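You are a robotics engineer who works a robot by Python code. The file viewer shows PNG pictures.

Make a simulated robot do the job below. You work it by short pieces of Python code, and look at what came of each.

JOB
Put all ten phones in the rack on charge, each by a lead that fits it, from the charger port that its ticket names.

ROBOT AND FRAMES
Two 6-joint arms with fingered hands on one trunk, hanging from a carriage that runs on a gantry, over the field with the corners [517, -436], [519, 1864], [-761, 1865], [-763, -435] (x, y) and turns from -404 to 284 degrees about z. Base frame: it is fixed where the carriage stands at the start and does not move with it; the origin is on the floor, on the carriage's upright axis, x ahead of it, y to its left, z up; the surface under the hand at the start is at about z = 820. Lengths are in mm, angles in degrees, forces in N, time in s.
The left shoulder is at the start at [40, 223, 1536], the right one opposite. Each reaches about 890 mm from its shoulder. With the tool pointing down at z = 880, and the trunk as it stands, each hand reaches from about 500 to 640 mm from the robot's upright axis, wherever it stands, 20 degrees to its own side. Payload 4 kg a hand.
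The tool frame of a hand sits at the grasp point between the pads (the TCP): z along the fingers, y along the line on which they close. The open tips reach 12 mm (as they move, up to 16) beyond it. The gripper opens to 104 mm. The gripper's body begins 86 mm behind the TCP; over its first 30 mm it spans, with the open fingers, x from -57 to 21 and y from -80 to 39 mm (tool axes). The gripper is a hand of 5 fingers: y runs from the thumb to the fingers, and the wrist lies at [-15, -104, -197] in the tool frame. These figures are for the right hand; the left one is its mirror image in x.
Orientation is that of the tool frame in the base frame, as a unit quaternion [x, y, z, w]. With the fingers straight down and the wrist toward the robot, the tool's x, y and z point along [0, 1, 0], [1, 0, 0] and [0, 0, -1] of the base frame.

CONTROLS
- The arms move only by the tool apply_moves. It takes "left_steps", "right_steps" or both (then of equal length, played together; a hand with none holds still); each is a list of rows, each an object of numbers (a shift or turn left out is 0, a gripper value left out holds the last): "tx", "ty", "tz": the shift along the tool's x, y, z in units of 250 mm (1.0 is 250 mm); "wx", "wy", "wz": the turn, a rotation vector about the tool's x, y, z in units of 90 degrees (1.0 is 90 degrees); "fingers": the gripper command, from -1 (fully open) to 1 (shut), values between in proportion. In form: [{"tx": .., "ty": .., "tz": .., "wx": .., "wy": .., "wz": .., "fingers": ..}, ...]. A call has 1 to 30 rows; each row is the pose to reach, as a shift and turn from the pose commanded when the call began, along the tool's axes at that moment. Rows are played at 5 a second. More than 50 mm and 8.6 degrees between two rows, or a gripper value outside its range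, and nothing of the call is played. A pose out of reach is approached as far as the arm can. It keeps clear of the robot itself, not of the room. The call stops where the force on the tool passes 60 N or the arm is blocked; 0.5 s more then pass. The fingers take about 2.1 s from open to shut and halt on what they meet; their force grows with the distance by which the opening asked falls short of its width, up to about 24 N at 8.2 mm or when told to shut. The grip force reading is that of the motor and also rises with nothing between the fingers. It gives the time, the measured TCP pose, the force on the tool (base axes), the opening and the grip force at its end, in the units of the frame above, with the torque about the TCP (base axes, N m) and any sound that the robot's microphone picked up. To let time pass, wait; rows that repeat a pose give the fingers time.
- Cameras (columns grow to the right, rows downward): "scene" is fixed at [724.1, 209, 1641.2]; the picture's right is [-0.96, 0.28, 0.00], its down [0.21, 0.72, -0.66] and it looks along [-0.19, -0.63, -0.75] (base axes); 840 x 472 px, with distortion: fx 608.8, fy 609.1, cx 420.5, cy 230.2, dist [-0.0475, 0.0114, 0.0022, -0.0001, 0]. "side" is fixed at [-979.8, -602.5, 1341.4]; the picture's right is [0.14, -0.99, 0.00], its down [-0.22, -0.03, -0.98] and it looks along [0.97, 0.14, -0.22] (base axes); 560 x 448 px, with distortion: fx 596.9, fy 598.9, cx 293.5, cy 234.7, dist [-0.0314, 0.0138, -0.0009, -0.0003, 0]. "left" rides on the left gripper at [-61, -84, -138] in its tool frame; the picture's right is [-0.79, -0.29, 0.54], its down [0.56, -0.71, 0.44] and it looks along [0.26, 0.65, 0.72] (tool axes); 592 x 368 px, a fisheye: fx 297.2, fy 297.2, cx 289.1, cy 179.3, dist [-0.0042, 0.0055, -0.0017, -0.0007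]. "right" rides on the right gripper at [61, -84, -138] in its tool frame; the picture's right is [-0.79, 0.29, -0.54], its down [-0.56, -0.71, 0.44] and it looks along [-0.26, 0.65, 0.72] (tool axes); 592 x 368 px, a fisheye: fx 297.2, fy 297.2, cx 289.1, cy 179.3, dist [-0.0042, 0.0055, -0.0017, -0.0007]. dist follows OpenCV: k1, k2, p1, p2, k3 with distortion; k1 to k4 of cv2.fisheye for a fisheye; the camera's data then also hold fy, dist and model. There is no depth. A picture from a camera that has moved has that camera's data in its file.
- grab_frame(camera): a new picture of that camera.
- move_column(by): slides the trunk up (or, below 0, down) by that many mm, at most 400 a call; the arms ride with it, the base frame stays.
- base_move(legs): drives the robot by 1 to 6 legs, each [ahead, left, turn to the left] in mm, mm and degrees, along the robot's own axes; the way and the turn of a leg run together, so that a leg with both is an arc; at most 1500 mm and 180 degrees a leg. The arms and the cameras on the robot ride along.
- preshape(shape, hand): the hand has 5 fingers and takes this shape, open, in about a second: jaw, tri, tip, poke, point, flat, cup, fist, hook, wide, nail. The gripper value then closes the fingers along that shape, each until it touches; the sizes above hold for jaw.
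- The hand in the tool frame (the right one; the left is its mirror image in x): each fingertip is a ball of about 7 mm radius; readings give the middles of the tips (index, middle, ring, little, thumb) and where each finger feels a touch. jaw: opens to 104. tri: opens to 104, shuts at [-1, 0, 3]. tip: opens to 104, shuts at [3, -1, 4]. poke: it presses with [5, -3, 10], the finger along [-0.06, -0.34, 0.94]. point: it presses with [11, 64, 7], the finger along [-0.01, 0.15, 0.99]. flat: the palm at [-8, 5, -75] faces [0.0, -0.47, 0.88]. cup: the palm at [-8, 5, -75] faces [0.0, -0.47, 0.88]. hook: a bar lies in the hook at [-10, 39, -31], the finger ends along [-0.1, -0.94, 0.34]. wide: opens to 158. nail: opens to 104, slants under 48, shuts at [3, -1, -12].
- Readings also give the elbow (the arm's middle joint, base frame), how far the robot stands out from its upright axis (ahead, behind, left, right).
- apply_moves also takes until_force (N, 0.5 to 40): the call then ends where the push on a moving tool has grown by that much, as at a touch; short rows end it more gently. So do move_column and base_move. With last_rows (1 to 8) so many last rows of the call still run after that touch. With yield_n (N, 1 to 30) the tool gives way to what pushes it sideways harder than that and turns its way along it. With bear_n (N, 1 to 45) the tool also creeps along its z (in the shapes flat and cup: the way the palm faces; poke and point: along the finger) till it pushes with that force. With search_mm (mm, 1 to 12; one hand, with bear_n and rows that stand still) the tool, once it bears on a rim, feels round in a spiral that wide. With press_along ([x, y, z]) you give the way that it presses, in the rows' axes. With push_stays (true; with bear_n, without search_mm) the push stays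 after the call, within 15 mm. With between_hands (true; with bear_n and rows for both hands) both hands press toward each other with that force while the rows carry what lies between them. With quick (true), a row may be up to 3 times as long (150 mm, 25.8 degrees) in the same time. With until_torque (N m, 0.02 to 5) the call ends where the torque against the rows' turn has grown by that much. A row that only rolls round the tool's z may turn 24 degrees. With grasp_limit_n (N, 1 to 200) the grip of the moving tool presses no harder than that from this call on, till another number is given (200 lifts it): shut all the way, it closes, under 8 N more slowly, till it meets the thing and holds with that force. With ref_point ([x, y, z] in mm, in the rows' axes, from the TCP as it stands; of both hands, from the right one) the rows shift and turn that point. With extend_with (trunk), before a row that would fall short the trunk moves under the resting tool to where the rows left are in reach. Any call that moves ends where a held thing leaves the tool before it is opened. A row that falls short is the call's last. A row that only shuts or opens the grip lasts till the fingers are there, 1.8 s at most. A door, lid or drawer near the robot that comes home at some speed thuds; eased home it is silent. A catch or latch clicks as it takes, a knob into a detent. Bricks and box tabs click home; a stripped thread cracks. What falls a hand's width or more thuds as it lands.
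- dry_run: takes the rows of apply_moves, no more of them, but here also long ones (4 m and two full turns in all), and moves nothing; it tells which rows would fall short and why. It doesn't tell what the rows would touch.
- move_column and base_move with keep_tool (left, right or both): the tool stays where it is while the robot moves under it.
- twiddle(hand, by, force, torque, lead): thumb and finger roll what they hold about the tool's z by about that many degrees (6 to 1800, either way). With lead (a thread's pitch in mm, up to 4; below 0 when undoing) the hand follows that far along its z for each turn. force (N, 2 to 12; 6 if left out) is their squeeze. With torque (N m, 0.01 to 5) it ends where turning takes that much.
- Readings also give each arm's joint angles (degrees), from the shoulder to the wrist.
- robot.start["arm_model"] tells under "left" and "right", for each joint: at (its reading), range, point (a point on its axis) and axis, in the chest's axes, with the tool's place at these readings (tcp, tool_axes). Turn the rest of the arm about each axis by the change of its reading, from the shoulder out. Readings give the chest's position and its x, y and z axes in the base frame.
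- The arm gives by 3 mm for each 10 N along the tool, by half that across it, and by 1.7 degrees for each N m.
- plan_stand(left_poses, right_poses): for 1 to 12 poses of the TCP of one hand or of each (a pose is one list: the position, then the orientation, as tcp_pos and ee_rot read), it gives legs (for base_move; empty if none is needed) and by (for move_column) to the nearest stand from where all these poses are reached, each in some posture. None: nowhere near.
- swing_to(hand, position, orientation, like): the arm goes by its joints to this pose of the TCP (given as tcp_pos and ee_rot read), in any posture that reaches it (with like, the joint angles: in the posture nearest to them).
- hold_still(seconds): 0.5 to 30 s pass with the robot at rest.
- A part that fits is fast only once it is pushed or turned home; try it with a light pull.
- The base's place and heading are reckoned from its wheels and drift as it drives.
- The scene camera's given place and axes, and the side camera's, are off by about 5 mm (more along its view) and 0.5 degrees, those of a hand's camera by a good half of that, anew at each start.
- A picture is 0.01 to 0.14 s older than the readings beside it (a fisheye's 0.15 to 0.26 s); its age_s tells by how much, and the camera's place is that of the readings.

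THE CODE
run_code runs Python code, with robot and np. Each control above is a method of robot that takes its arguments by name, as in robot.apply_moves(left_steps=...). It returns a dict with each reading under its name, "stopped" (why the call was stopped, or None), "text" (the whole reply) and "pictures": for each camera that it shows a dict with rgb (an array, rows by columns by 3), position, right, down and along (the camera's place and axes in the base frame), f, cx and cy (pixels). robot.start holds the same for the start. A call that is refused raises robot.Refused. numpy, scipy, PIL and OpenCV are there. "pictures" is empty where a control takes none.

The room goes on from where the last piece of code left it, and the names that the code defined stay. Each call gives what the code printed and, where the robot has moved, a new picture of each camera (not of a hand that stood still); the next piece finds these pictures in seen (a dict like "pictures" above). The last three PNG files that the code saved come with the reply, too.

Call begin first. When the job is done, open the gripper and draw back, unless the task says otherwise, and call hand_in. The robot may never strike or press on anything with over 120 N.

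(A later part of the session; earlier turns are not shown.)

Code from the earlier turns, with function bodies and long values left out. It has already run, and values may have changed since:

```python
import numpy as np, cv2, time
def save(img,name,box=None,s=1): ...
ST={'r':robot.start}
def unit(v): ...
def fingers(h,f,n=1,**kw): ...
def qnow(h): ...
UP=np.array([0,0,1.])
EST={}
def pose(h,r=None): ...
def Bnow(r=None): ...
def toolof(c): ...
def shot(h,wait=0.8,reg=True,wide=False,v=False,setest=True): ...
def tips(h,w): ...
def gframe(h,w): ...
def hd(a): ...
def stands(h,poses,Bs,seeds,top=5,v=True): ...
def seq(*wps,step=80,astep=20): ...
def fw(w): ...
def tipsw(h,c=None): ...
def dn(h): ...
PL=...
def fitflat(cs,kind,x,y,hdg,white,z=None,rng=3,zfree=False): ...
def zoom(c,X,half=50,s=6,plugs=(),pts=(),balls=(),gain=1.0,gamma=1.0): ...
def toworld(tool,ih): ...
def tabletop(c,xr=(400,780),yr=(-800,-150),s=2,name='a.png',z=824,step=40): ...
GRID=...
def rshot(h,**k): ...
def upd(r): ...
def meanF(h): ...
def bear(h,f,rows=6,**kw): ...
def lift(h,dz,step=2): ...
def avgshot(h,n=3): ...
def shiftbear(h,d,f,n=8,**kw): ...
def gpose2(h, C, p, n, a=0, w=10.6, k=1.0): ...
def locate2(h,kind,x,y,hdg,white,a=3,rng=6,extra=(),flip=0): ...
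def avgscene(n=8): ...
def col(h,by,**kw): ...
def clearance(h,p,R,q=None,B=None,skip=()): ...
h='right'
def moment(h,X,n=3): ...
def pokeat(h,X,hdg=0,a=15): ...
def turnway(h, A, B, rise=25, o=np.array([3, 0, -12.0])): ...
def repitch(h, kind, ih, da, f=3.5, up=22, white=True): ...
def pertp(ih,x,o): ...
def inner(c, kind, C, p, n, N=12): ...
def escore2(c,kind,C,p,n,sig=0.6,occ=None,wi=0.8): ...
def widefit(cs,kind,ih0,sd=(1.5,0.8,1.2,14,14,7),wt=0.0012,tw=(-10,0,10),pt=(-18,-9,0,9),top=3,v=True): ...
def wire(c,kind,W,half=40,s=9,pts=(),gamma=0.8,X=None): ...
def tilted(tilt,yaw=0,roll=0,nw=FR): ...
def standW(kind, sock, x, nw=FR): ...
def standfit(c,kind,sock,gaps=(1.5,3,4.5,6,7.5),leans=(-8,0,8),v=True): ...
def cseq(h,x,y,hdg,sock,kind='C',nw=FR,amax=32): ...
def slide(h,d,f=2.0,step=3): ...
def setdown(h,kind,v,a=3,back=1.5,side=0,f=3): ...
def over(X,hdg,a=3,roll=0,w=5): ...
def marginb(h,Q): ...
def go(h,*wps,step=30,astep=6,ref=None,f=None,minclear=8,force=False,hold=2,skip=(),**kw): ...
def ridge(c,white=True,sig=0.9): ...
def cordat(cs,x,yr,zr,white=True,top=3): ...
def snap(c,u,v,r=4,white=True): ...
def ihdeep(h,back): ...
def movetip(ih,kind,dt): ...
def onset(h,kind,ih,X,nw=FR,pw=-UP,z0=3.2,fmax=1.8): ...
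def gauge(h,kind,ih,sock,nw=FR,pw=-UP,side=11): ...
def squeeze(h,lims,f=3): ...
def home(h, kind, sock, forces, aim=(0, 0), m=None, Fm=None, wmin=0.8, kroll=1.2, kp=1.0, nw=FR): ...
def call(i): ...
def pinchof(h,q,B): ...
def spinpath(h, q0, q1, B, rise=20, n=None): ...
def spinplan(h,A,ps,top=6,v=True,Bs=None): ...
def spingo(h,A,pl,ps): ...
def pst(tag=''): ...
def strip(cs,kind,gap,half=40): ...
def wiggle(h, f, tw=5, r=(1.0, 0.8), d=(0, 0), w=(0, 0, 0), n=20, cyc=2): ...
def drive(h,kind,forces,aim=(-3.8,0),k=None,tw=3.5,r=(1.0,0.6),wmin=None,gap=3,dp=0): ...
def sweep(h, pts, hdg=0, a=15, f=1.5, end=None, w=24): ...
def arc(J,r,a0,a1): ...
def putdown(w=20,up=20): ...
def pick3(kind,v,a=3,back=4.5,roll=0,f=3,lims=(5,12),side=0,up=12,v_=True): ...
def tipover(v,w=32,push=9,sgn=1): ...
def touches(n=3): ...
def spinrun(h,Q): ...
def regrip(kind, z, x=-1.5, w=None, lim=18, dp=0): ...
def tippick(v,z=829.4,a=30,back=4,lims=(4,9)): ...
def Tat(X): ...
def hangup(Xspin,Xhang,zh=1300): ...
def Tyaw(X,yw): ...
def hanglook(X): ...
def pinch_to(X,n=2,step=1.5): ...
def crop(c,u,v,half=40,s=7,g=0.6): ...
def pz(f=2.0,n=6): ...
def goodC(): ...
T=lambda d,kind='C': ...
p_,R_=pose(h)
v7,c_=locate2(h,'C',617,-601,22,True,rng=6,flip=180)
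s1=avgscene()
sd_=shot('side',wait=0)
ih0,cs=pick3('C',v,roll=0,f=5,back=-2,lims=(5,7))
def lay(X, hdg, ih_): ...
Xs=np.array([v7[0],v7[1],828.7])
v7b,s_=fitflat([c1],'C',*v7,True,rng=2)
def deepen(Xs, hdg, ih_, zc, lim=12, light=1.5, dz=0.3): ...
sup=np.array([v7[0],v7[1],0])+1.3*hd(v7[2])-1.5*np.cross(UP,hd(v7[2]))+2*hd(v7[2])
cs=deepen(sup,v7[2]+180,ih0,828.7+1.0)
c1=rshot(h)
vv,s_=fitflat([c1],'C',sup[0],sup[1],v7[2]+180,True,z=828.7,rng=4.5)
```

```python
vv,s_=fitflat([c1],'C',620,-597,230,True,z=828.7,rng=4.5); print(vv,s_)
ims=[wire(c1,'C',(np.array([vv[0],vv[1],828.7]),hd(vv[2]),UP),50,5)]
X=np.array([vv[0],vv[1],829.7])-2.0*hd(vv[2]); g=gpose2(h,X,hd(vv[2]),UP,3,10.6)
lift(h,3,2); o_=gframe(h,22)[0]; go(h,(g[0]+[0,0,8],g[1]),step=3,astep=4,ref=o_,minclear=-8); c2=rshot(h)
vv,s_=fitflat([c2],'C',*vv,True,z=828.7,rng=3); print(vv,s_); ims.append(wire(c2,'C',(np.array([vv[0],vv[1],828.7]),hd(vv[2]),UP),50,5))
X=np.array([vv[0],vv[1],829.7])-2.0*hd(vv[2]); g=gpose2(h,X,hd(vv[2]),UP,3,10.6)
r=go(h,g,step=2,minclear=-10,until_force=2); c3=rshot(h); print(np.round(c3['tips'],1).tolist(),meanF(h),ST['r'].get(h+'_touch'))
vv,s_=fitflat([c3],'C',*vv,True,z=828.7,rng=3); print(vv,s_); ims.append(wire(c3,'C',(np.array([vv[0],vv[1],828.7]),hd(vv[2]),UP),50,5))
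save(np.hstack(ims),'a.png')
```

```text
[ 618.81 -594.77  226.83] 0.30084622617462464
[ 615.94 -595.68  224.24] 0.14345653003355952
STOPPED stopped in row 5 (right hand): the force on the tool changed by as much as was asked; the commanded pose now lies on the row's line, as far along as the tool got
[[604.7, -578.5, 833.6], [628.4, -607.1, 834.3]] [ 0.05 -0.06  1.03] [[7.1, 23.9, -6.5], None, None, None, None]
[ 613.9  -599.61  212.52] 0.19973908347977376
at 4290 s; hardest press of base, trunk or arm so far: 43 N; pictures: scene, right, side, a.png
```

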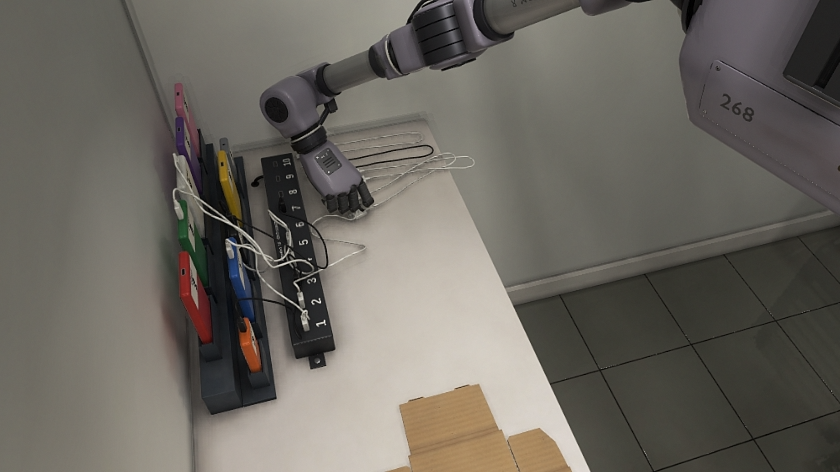

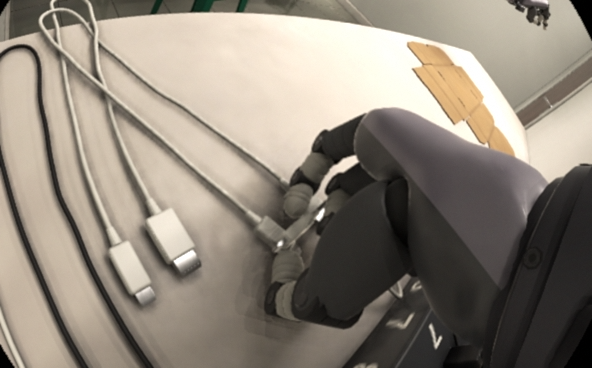

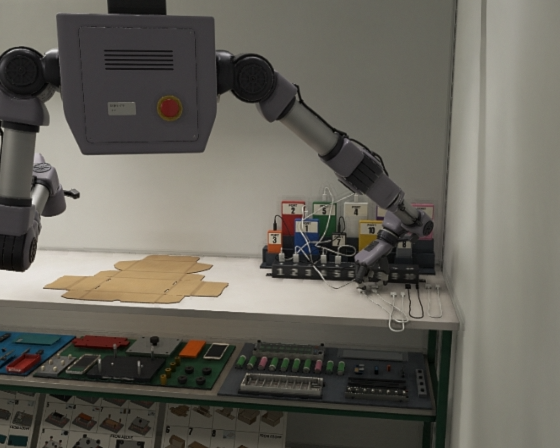

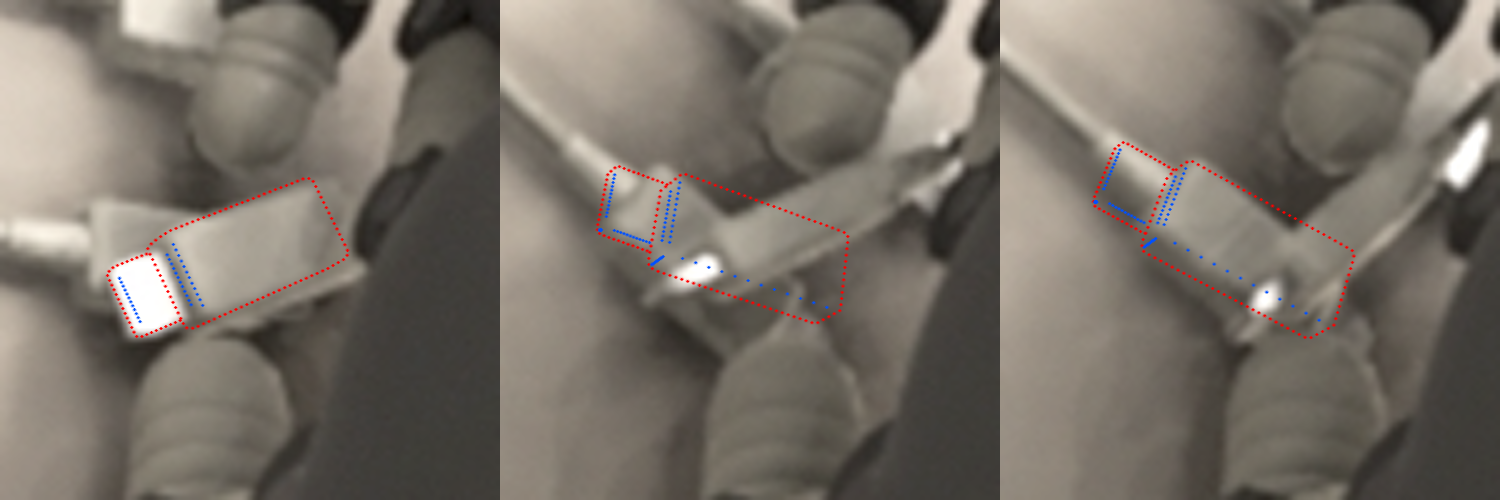

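```python
lift(h,30,5); p_,R_=pose(h); go(h,(p_+[-20,0,50],R_),minclear=0); go(h,over((560,-590,930),200),minclear=0); upd(robot.hold_still(seconds=2)); c_=avgshot(h); s1=avgscene(); sd_=shot('side',wait=0)
save(np.hstack([zoom(s1,np.array([660,-500,840.]),75,6),zoom(sd_,np.array([660,-500,850.]),50,9)]),'a.png')
```

```text
Traceback (most recent call last):
  File "code447", line 1, in <module>
    lift(h,30,5); p_,R_=pose(h); go(h,(p_+[-20,0,50],R_),minclear=0); go(h,over((560,-590,930),200),minclear=0); upd(robot.hold_still(seconds=2)); c_=avgshot(h); s1=avgscene(); sd_=shot('side',wait=0)
                                                                      ~~^^^^^^^^^^^^^^^^^^^^^^^^^^^^^^^^^^^^^^^
  File "code295", line 10, in go
    if not force and (o['bad'] or o['clear'][0]<min(minclear,c0-0.5) or o['jump']>45): raise RuntimeError('path refused %s'%o)
                                                                                       ^^^^^^^^^^^^^^^^^^^^^^^^^^^^^^^^^^^^^^^
RuntimeError: path refused {'n': 5, 'bad': (3, 14), 'margin': 1, 'jump': 25, 'clear': (47.8, 'wally', 3, 4), 'q': array([-45.,  70.,   0.,  66., -48.,  66.,  55.])}
at 4293 s; hardest press of base, trunk or arm so far: 43 N; pictures: scene, right, side
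```

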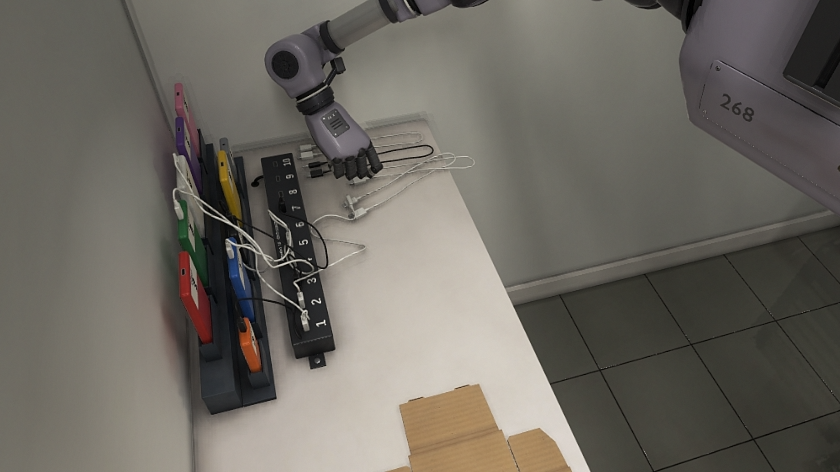

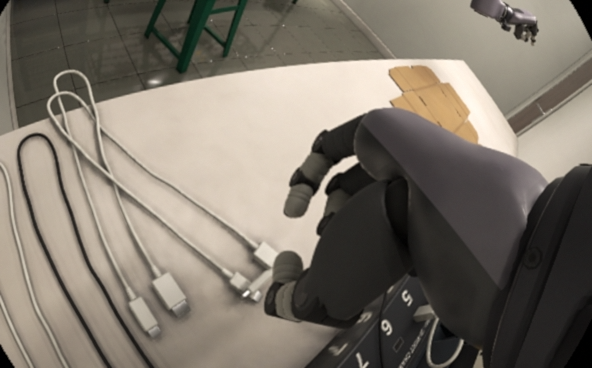

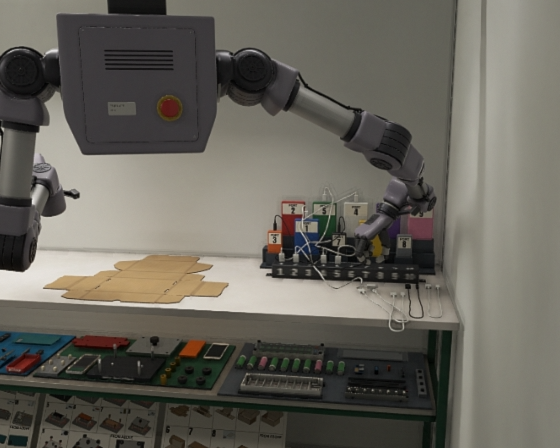

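```python
go(h,over((640,-545,890),235),minclear=0); c_=avgshot(h); s1=avgscene(); sd_=shot('side',wait=0)
save(np.hstack([zoom(c_,np.array([620,-585,826.]),60,7),zoom(sd_,np.array([660,-500,850.]),42,10)]),'a.png'); save(zoom(s1,np.array([660,-500,840.]),75,7),'b.png')
```

```text
at 4295 s; hardest press of base, trunk or arm so far: 43 N; pictures: scene, right, side, a.png, b.png
```

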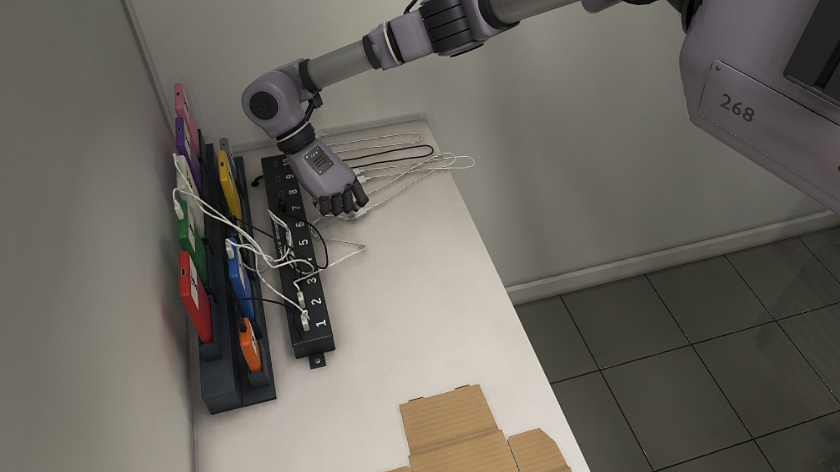

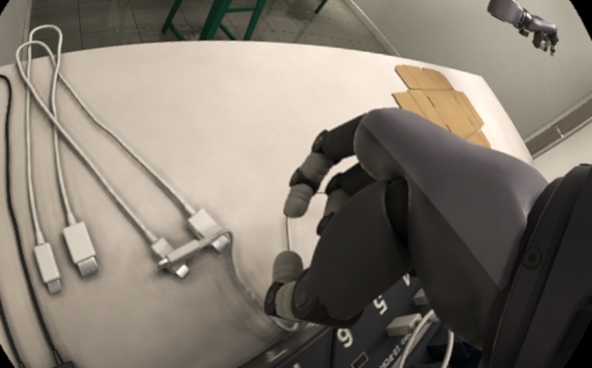

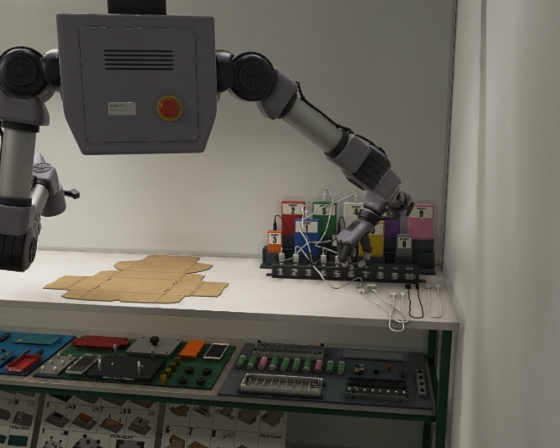

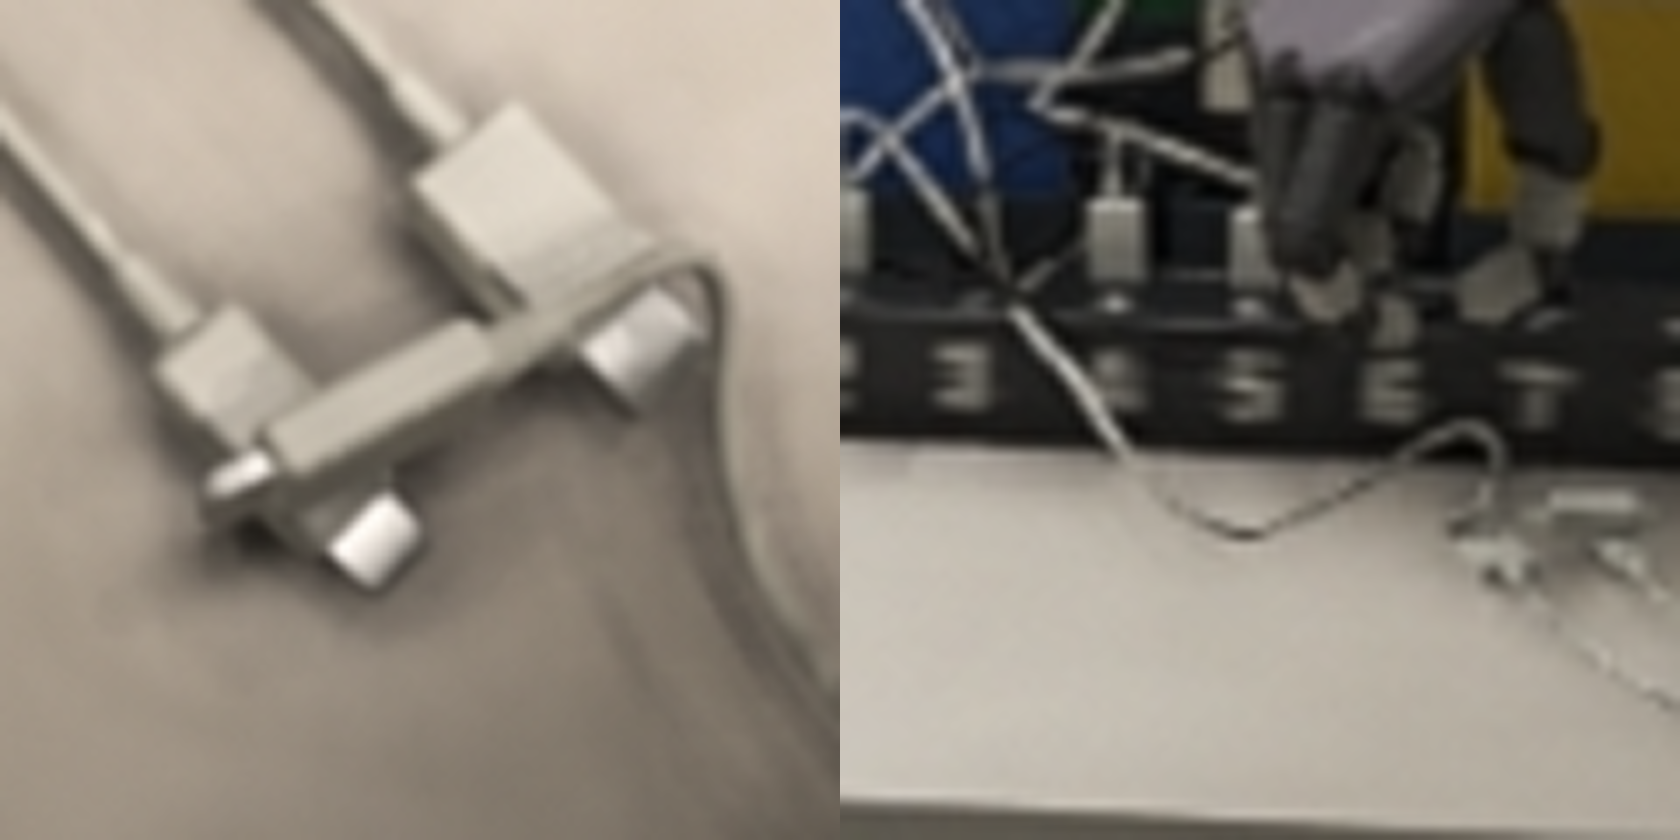

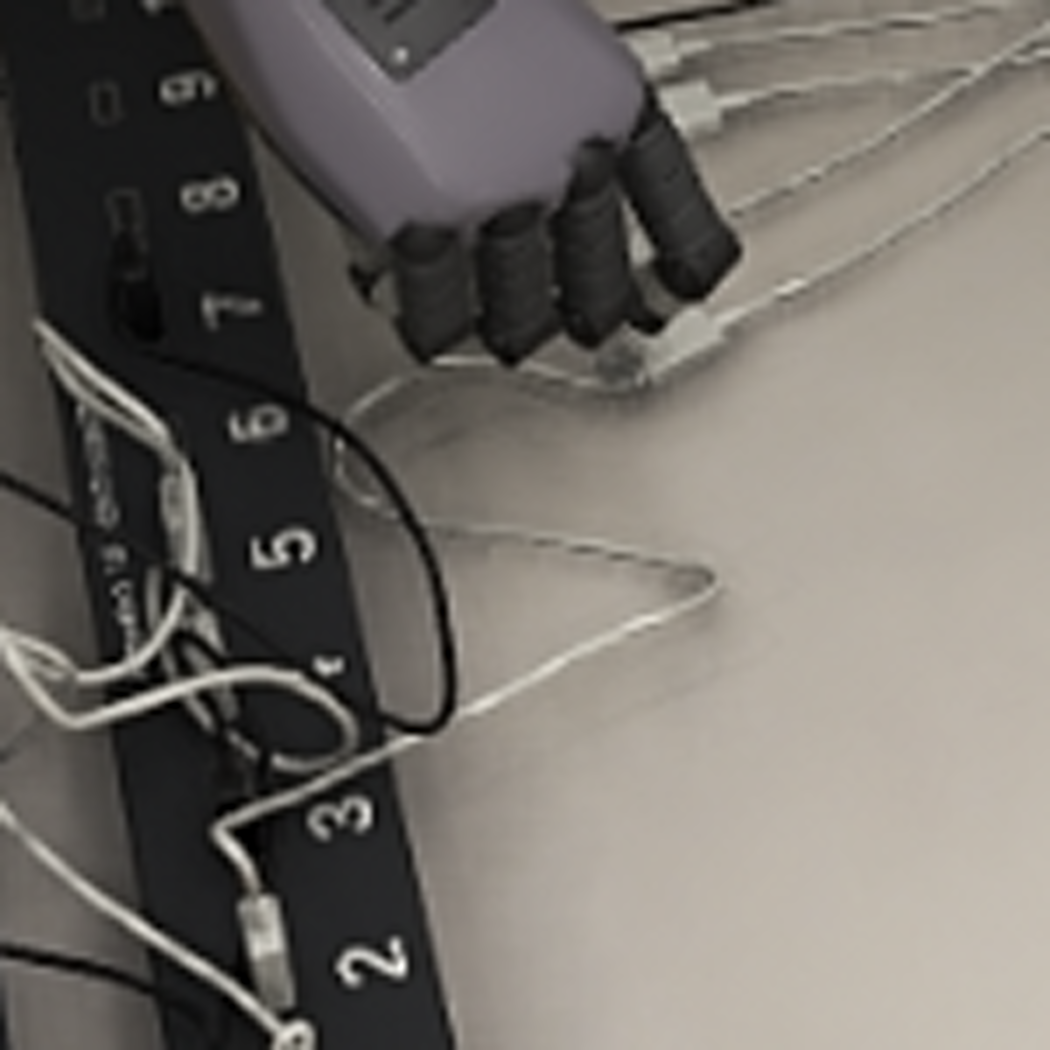

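```python
print(PL['Cs'])
vs,s_=fitflat([c_],'Cs',619,-590,272,True,z=831.3,rng=6); print(vs,s_)
vs2,s_=fitflat([c_],'Cs',*vs,True,z=831.3,rng=1.5,zfree=True); print(vs2,s_)
vA,s_=fitflat([c_],'A',606,-567,20,True,rng=6); print(vA,s_)
save(zoom(c_,np.array([620,-585,826.]),50,9,[('Cs',np.array([vs[0],vs[1],831.3]),hd(vs[2]),UP),('A',np.array([vA[0],vA[1],823.6]),hd(vA[2]),UP)]),'a.png')
for hdg in (vs[2],vs[2]-180):
    ps=seq(over((vs[0],vs[1],880),hdg),over((vs[0],vs[1],833),hdg),over((vs[0],vs[1],860),hdg),over((500,-520,850),hdg-55),over((500,-520,828),hdg-55))
    print(hdg); stands(h,ps,Bnow()[None],[qnow(h)]); print('grid'); stands(h,ps,GRID[h],[qnow(h)],top=2); print(clearance(h,*over((vs[0],vs[1],833),hdg),None,None) if False else '')
```

```text
{'L': 22.5, 'W': 5.8, 'T': 10.6, 'l': 7.0, 'w': 2.6, 't': 8.0}
[ 617.03 -588.44  275.03] 0.3461613264874985
[ 617.04 -588.61  273.37   -1.46  -13.14] 0.40196812913391766
[ 604.54 -566.15   21.9 ] 0.2374520828413418
275.0301885679414
9 [ 201.31 -119.1  1385.6    19.88] margin 9 clear 82 q5 64 [  -1   55   55 -120  106    4] [-37  56  71 -74  68  47]
grid
22 [ 200. -220. 1490.   30.] margin 22 clear 63 q5 60 [  -7   45   49 -119   93   10] [-31  38  61 -85  61  45]
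19 [ 200. -170. 1440.   30.] margin 19 clear 68 q5 56 [ -16   55   54 -108   93    9] [-42  47  67 -72  59  44]

95.03018856794142
grid
27 [   0. -220. 1440.   40.] margin 27 clear 68 q5 21 [-39  53  78   5 -24  90] [-28  27  89  -9 -74 123]
26 [ -50. -220. 1390.   40.] margin 26 clear 62 q5 26 [-40  63  80  17 -26  88] [-26  35  94   0 -81 122]
at 4295 s; hardest press of base, trunk or arm so far: 43 N; pictures: a.png
```

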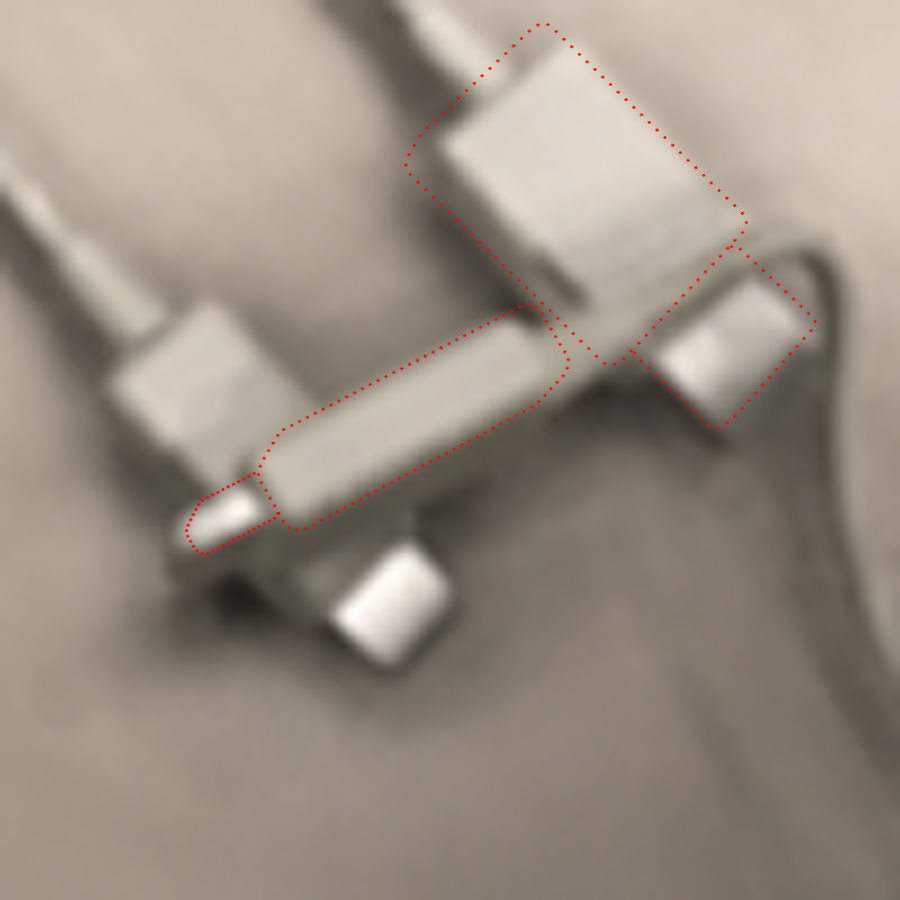

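```python
fingers(h,fw(16),3); X=np.array([vs2[0],vs2[1],832.5])-1.5*hd(vs2[2]); g=gpose2(h,X,hd(270),UP,3,6)
go(h,(g[0]+[0,15,35],g[1]),minclear=0); c1=rshot(h); vs3,s_=fitflat([c1],'Cs',*vs2[:3],True,z=830.5,rng=3); print(vs3,s_)
X=np.array([vs3[0],vs3[1],832.5])-1.5*hd(vs3[2]); g=gpose2(h,X,hd(270),UP,3,6)
go(h,(g[0]+[0,0,14],g[1]),step=5,minclear=-4); c2=rshot(h); go(h,g,step=2,minclear=-8,until_force=2); c3=rshot(h); print(np.round(c3['tips'],1).tolist(),meanF(h))
upd(robot.apply_moves(**{h+'_steps':[{'fingers':1.0}]*6},grasp_limit_n=6)); EST[h]=None; lift(h,12,4); c4=rshot(h); print(*touches(2))
save(np.hstack([wire(c1,'Cs',(np.array([vs3[0],vs3[1],830.5]),hd(vs3[2]),UP),45,5)]+[zoom(k,np.mean(k['tips'],0),45,5) for k in (c2,c3,c4)]),'a.png')
```

```text
[ 616.49 -587.25  268.61] 0.17770180055801843
[[601.9, -586.2, 831.4], [631.9, -589.9, 833.0]] [ 0.03 -0.09  0.31]
None None 0.1 [[5.2, 1.7, -12.9], [1.0, -6.0, -13.8]]
at 4309 s; hardest press of base, trunk or arm so far: 43 N; pictures: scene, right, side, a.png
```

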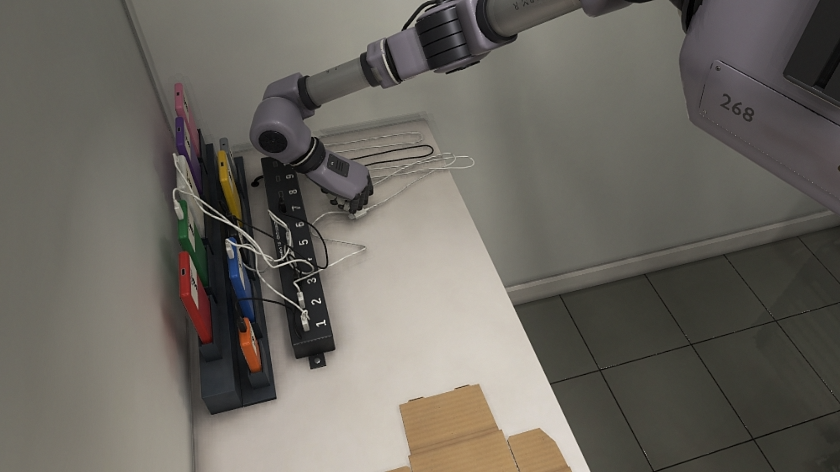

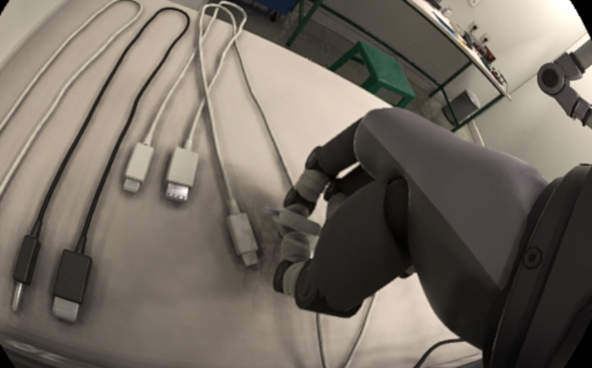

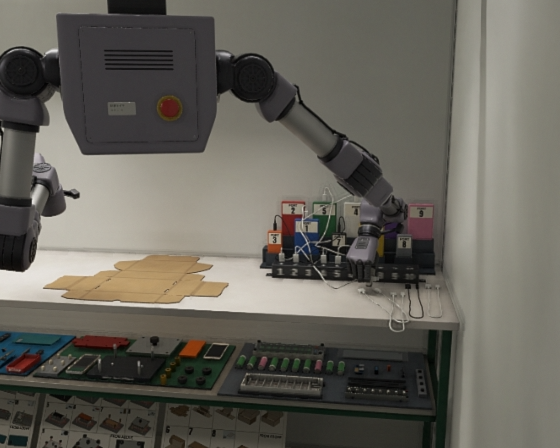

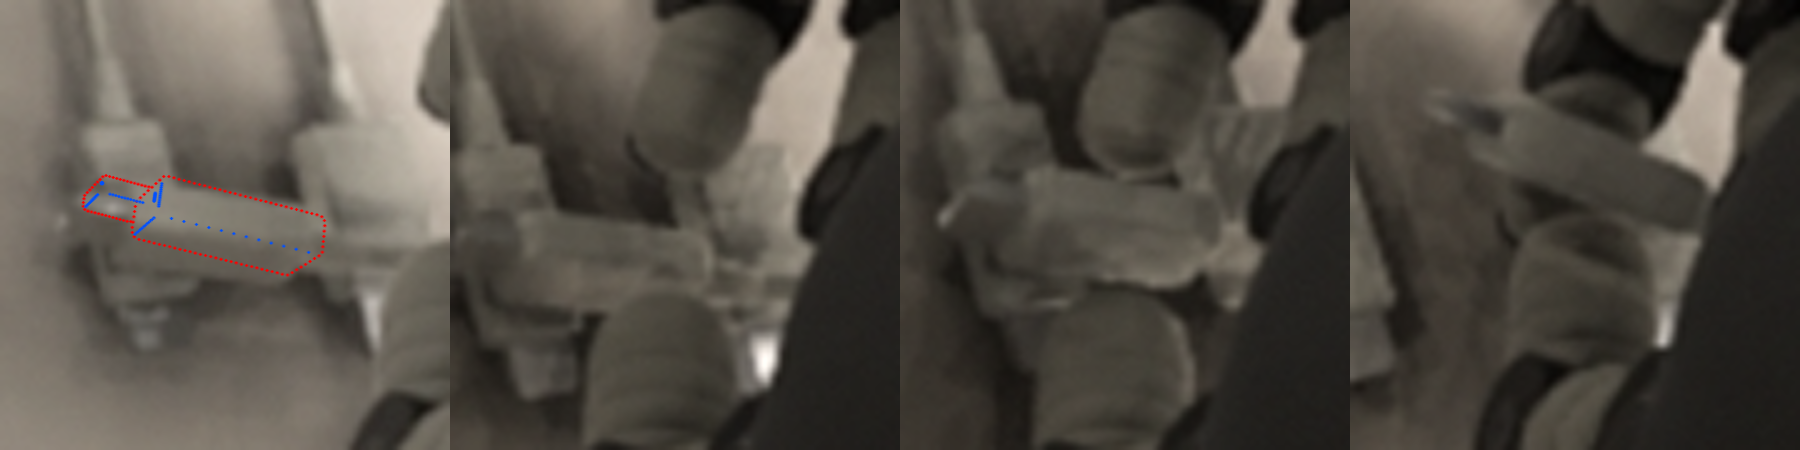

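```python
c0=rshot(h); print(np.round(c0['tips'],1).tolist())
go(h,over((575,-565,842),258,w=0.1),over((535,-535,842),243,w=0.1),step=6,astep=3,minclear=-5); c1=rshot(h)
go(h,over((515,-530,831),238,w=0.1),step=4,astep=3,minclear=-8); c2=avgshot(h); s1=avgscene(); print(np.round(tipsw(h,c2),1).tolist())
save(np.hstack([zoom(k,np.mean(tipsw(h,k),0),50,6) for k in (c1,c2)]+[zoom(s1,np.array([600,-490,830.]),75,4)]),'a.png')
```

```text
[[614.5, -586.9, 842.6], [623.1, -585.2, 843.5]]
[[511.9, -528.6, 830.4], [519.8, -532.5, 831.3]]
at 4317 s; hardest press of base, trunk or arm so far: 43 N; pictures: scene, right, side, a.png
```

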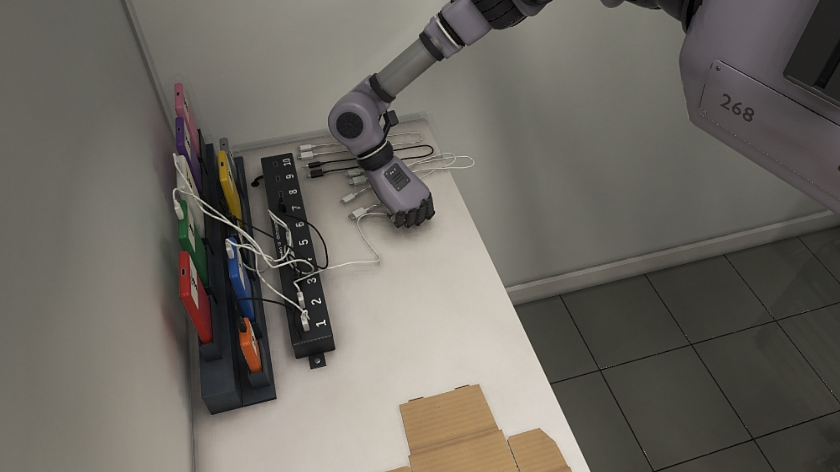

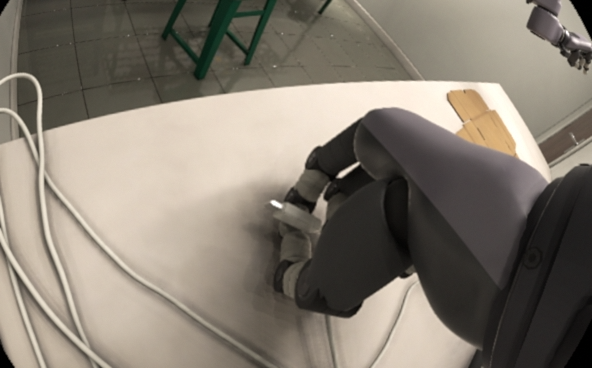

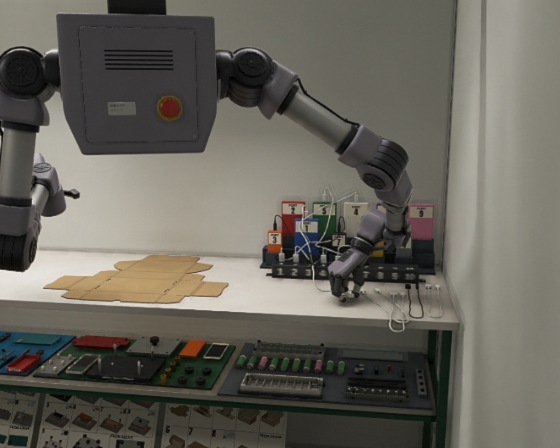

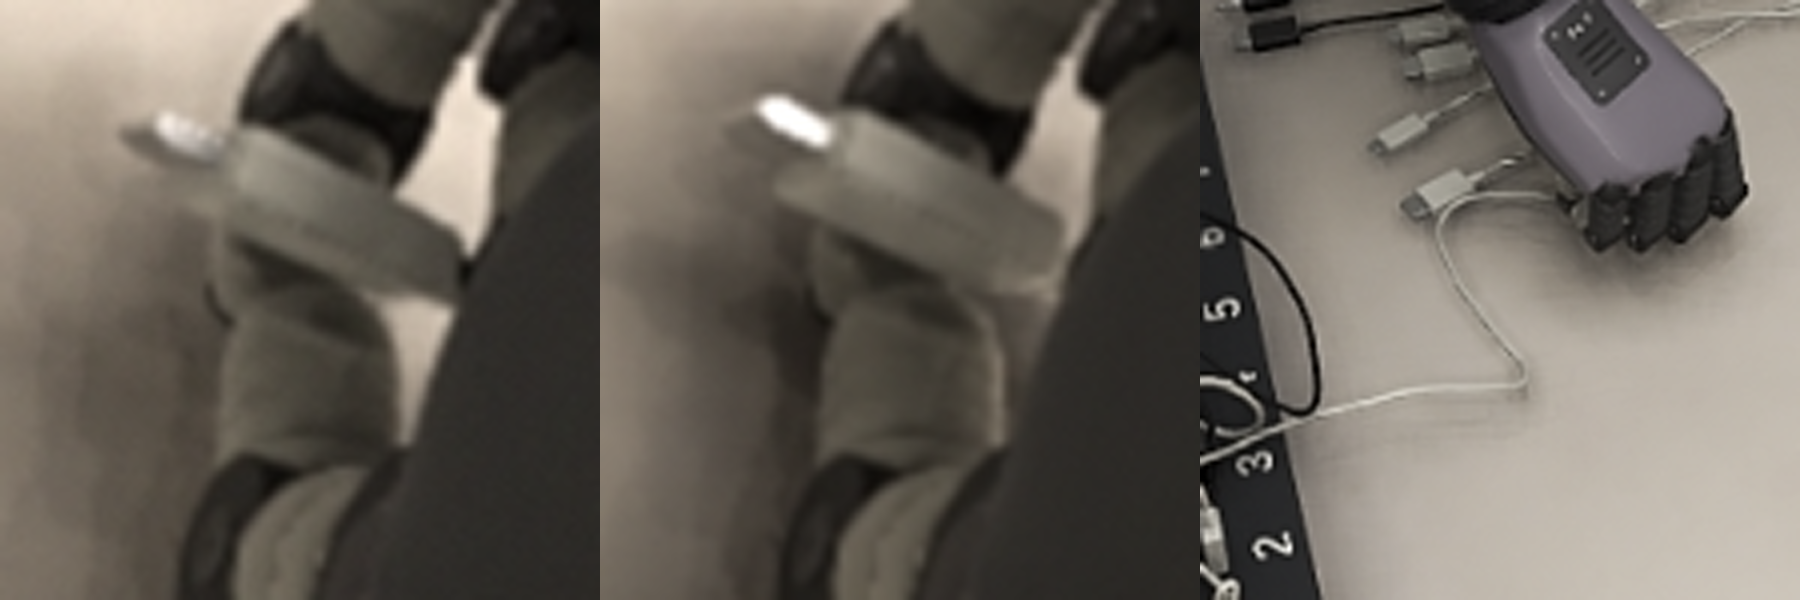

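```python
bear(h,1.0,8); upd(robot.apply_moves(**{h+'_steps':[{'fingers':fw(w_)} for w_ in (4,4,7,7,10,10,13,13,16,16,20,20,20)]})); EST[h]=None; c1=rshot(h); lift(h,25,4)
p_,R_=pose(h); go(h,(p_-22*hd(238)+[0,0,13],R_),minclear=-2); c2=avgshot(h); s1=avgscene()
save(np.hstack([zoom(c1,np.mean(c1['tips'],0),50,6),zoom(c2,np.array([515,-530,825.]),75,4),zoom(s1,np.array([600,-490,830.]),75,4)]),'a.png')
```

```text
at 4327 s; hardest press of base, trunk or arm so far: 43 N; pictures: scene, right, side, a.png
```

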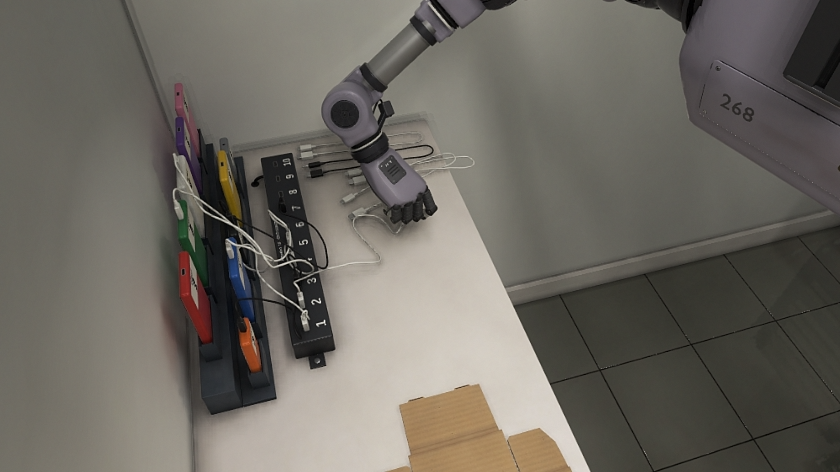

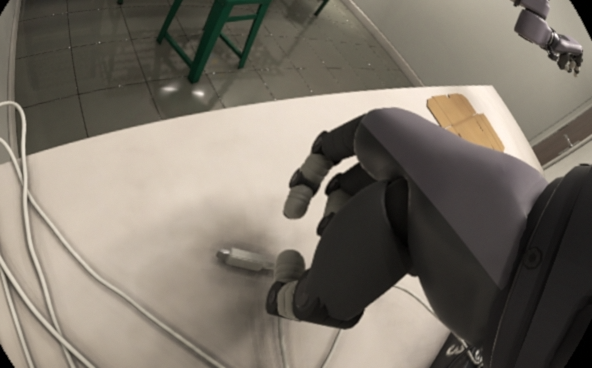

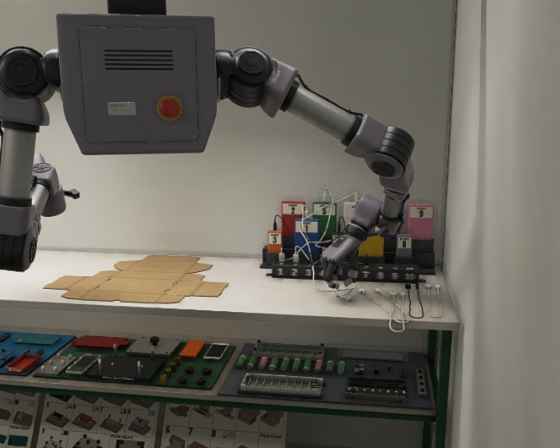

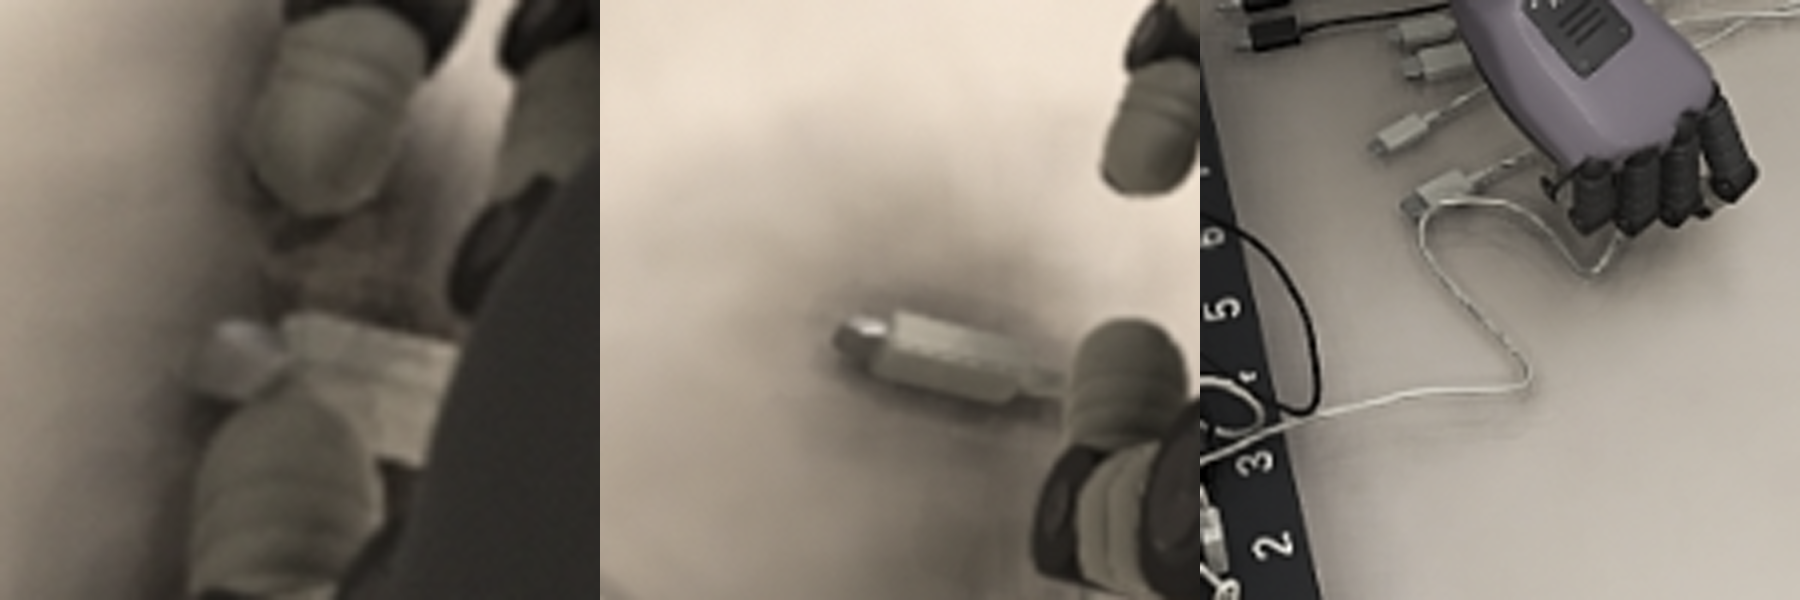

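```python
vs,s_=fitflat([c2],'Cs',521,-527,243,True,rng=9); print(vs,s_)
def rollflat(vs,sgn,hdg=None,d=11,f=1.5):
    # index tip on the top edge of a plug that stands on its side; sgn=+1 rolls it toward the index side
    fingers(h,fw(32),3); tI,tT=tips(h,32); p_=hd(vs[2] if hdg is None else hdg); X=np.array([vs[0],vs[1],843.0]); g0=gpose2(h,X,p_,UP,3,32); side=unit((g0[1]@(tI-tT))*[1,1,0]); X=X-sgn*side*0.5; g=(X-g0[1]@tI,g0[1])
    go(h,(g[0]+[0,0,12],g[1]),minclear=-2); c=shot(h); go(h,g,step=3,minclear=-6); bear(h,f,12); c0=rshot(h); print(np.round(c0['tips'],1).tolist(),ST['r'].get(h+'_touch'))
    shiftbear(h,sgn*side*d,f,n=24); c1=rshot(h); print(np.round(c1['tips'],1).tolist(),ST['r'].get(h+'_touch'))
    lift(h,20,3); fingers(h,fw(20),2); return np.array([vs[0],vs[1],0])+sgn*side*8.2,[c0,c1]
X,cs=rollflat(vs,+1)
v,c_=locate2(h,'C',X[0],X[1],vs[2],True,rng=7)
save(np.hstack([wire(c2,'Cs',(np.array([vs[0],vs[1],825.3]),hd(vs[2]),UP),50,4)]+[zoom(k,X+[0,0,828],50,4) for k in cs]+[wire(c_,'C',c_['W'][1:],50,4)]),'a.png')
```

```text
[ 527.42 -525.57  221.33] 0.194832112526578
[[527.1, -526.1, 838.7], [558.7, -560.3, 840.2]] [[8.7, 21.1, -4.7], None, None, None, None]
[[518.1, -518.6, 838.8], [549.7, -552.7, 840.2]] [[3.4, 19.3, -5.0], None, None, None, None]
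flat [ 522.14 -520.43  232.07] 0.207 n 0
at 4345 s; hardest press of base, trunk or arm so far: 43 N; pictures: scene, right, side, a.png
```

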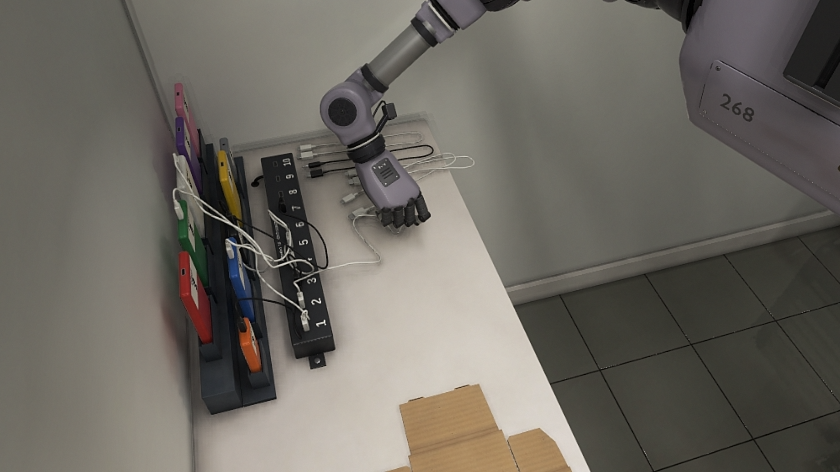

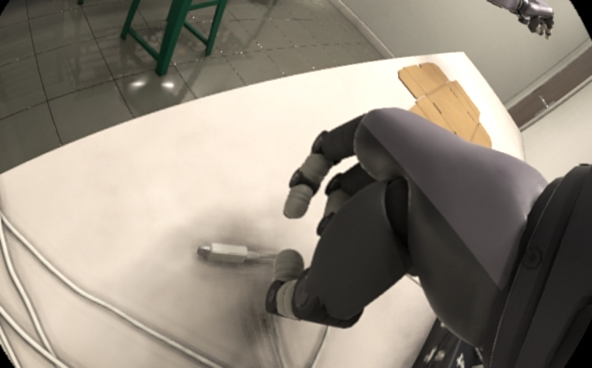

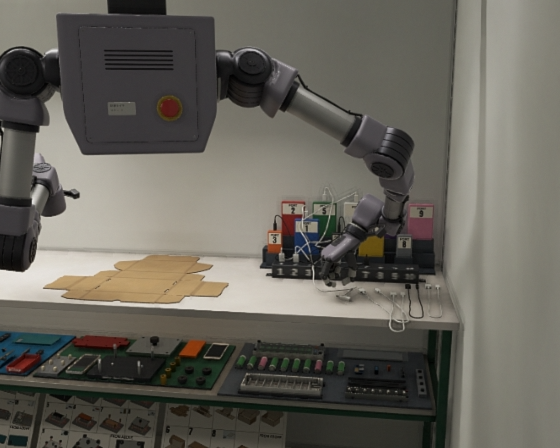

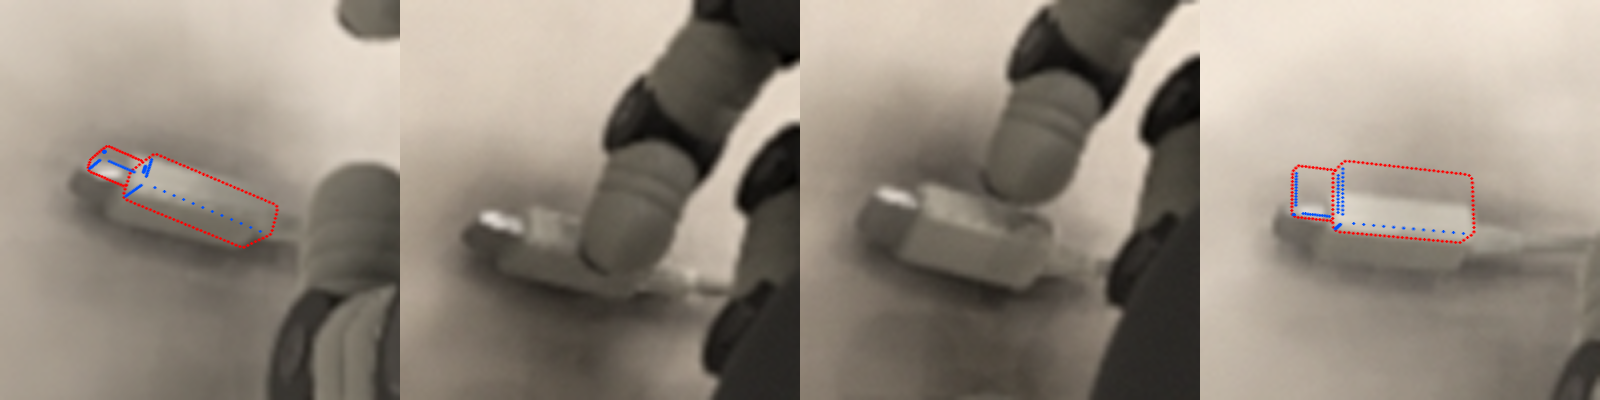

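```python
best=max([fitflat([c_],'Cs',v[0]+dx,v[1]+dy,232,w_,rng=1.5) for dx,dy in ((0,0),(2,-2),(4,-3)) for w_ in (True,None)],key=lambda r:r[1]); vs,s_=best; print(vs,s_)
save(wire(c_,'Cs',(np.array([vs[0],vs[1],825.3]),hd(vs[2]),UP),40,10),'a.png'); tabletop(c_,xr=(480,580),yr=(-570,-480),s=8,step=10,name='b.png',z=830.6)
```

```text
[ 523.78 -524.04  228.18] 0.23430251528232843
at 4345 s; hardest press of base, trunk or arm so far: 43 N; pictures: a.png, b.png
```

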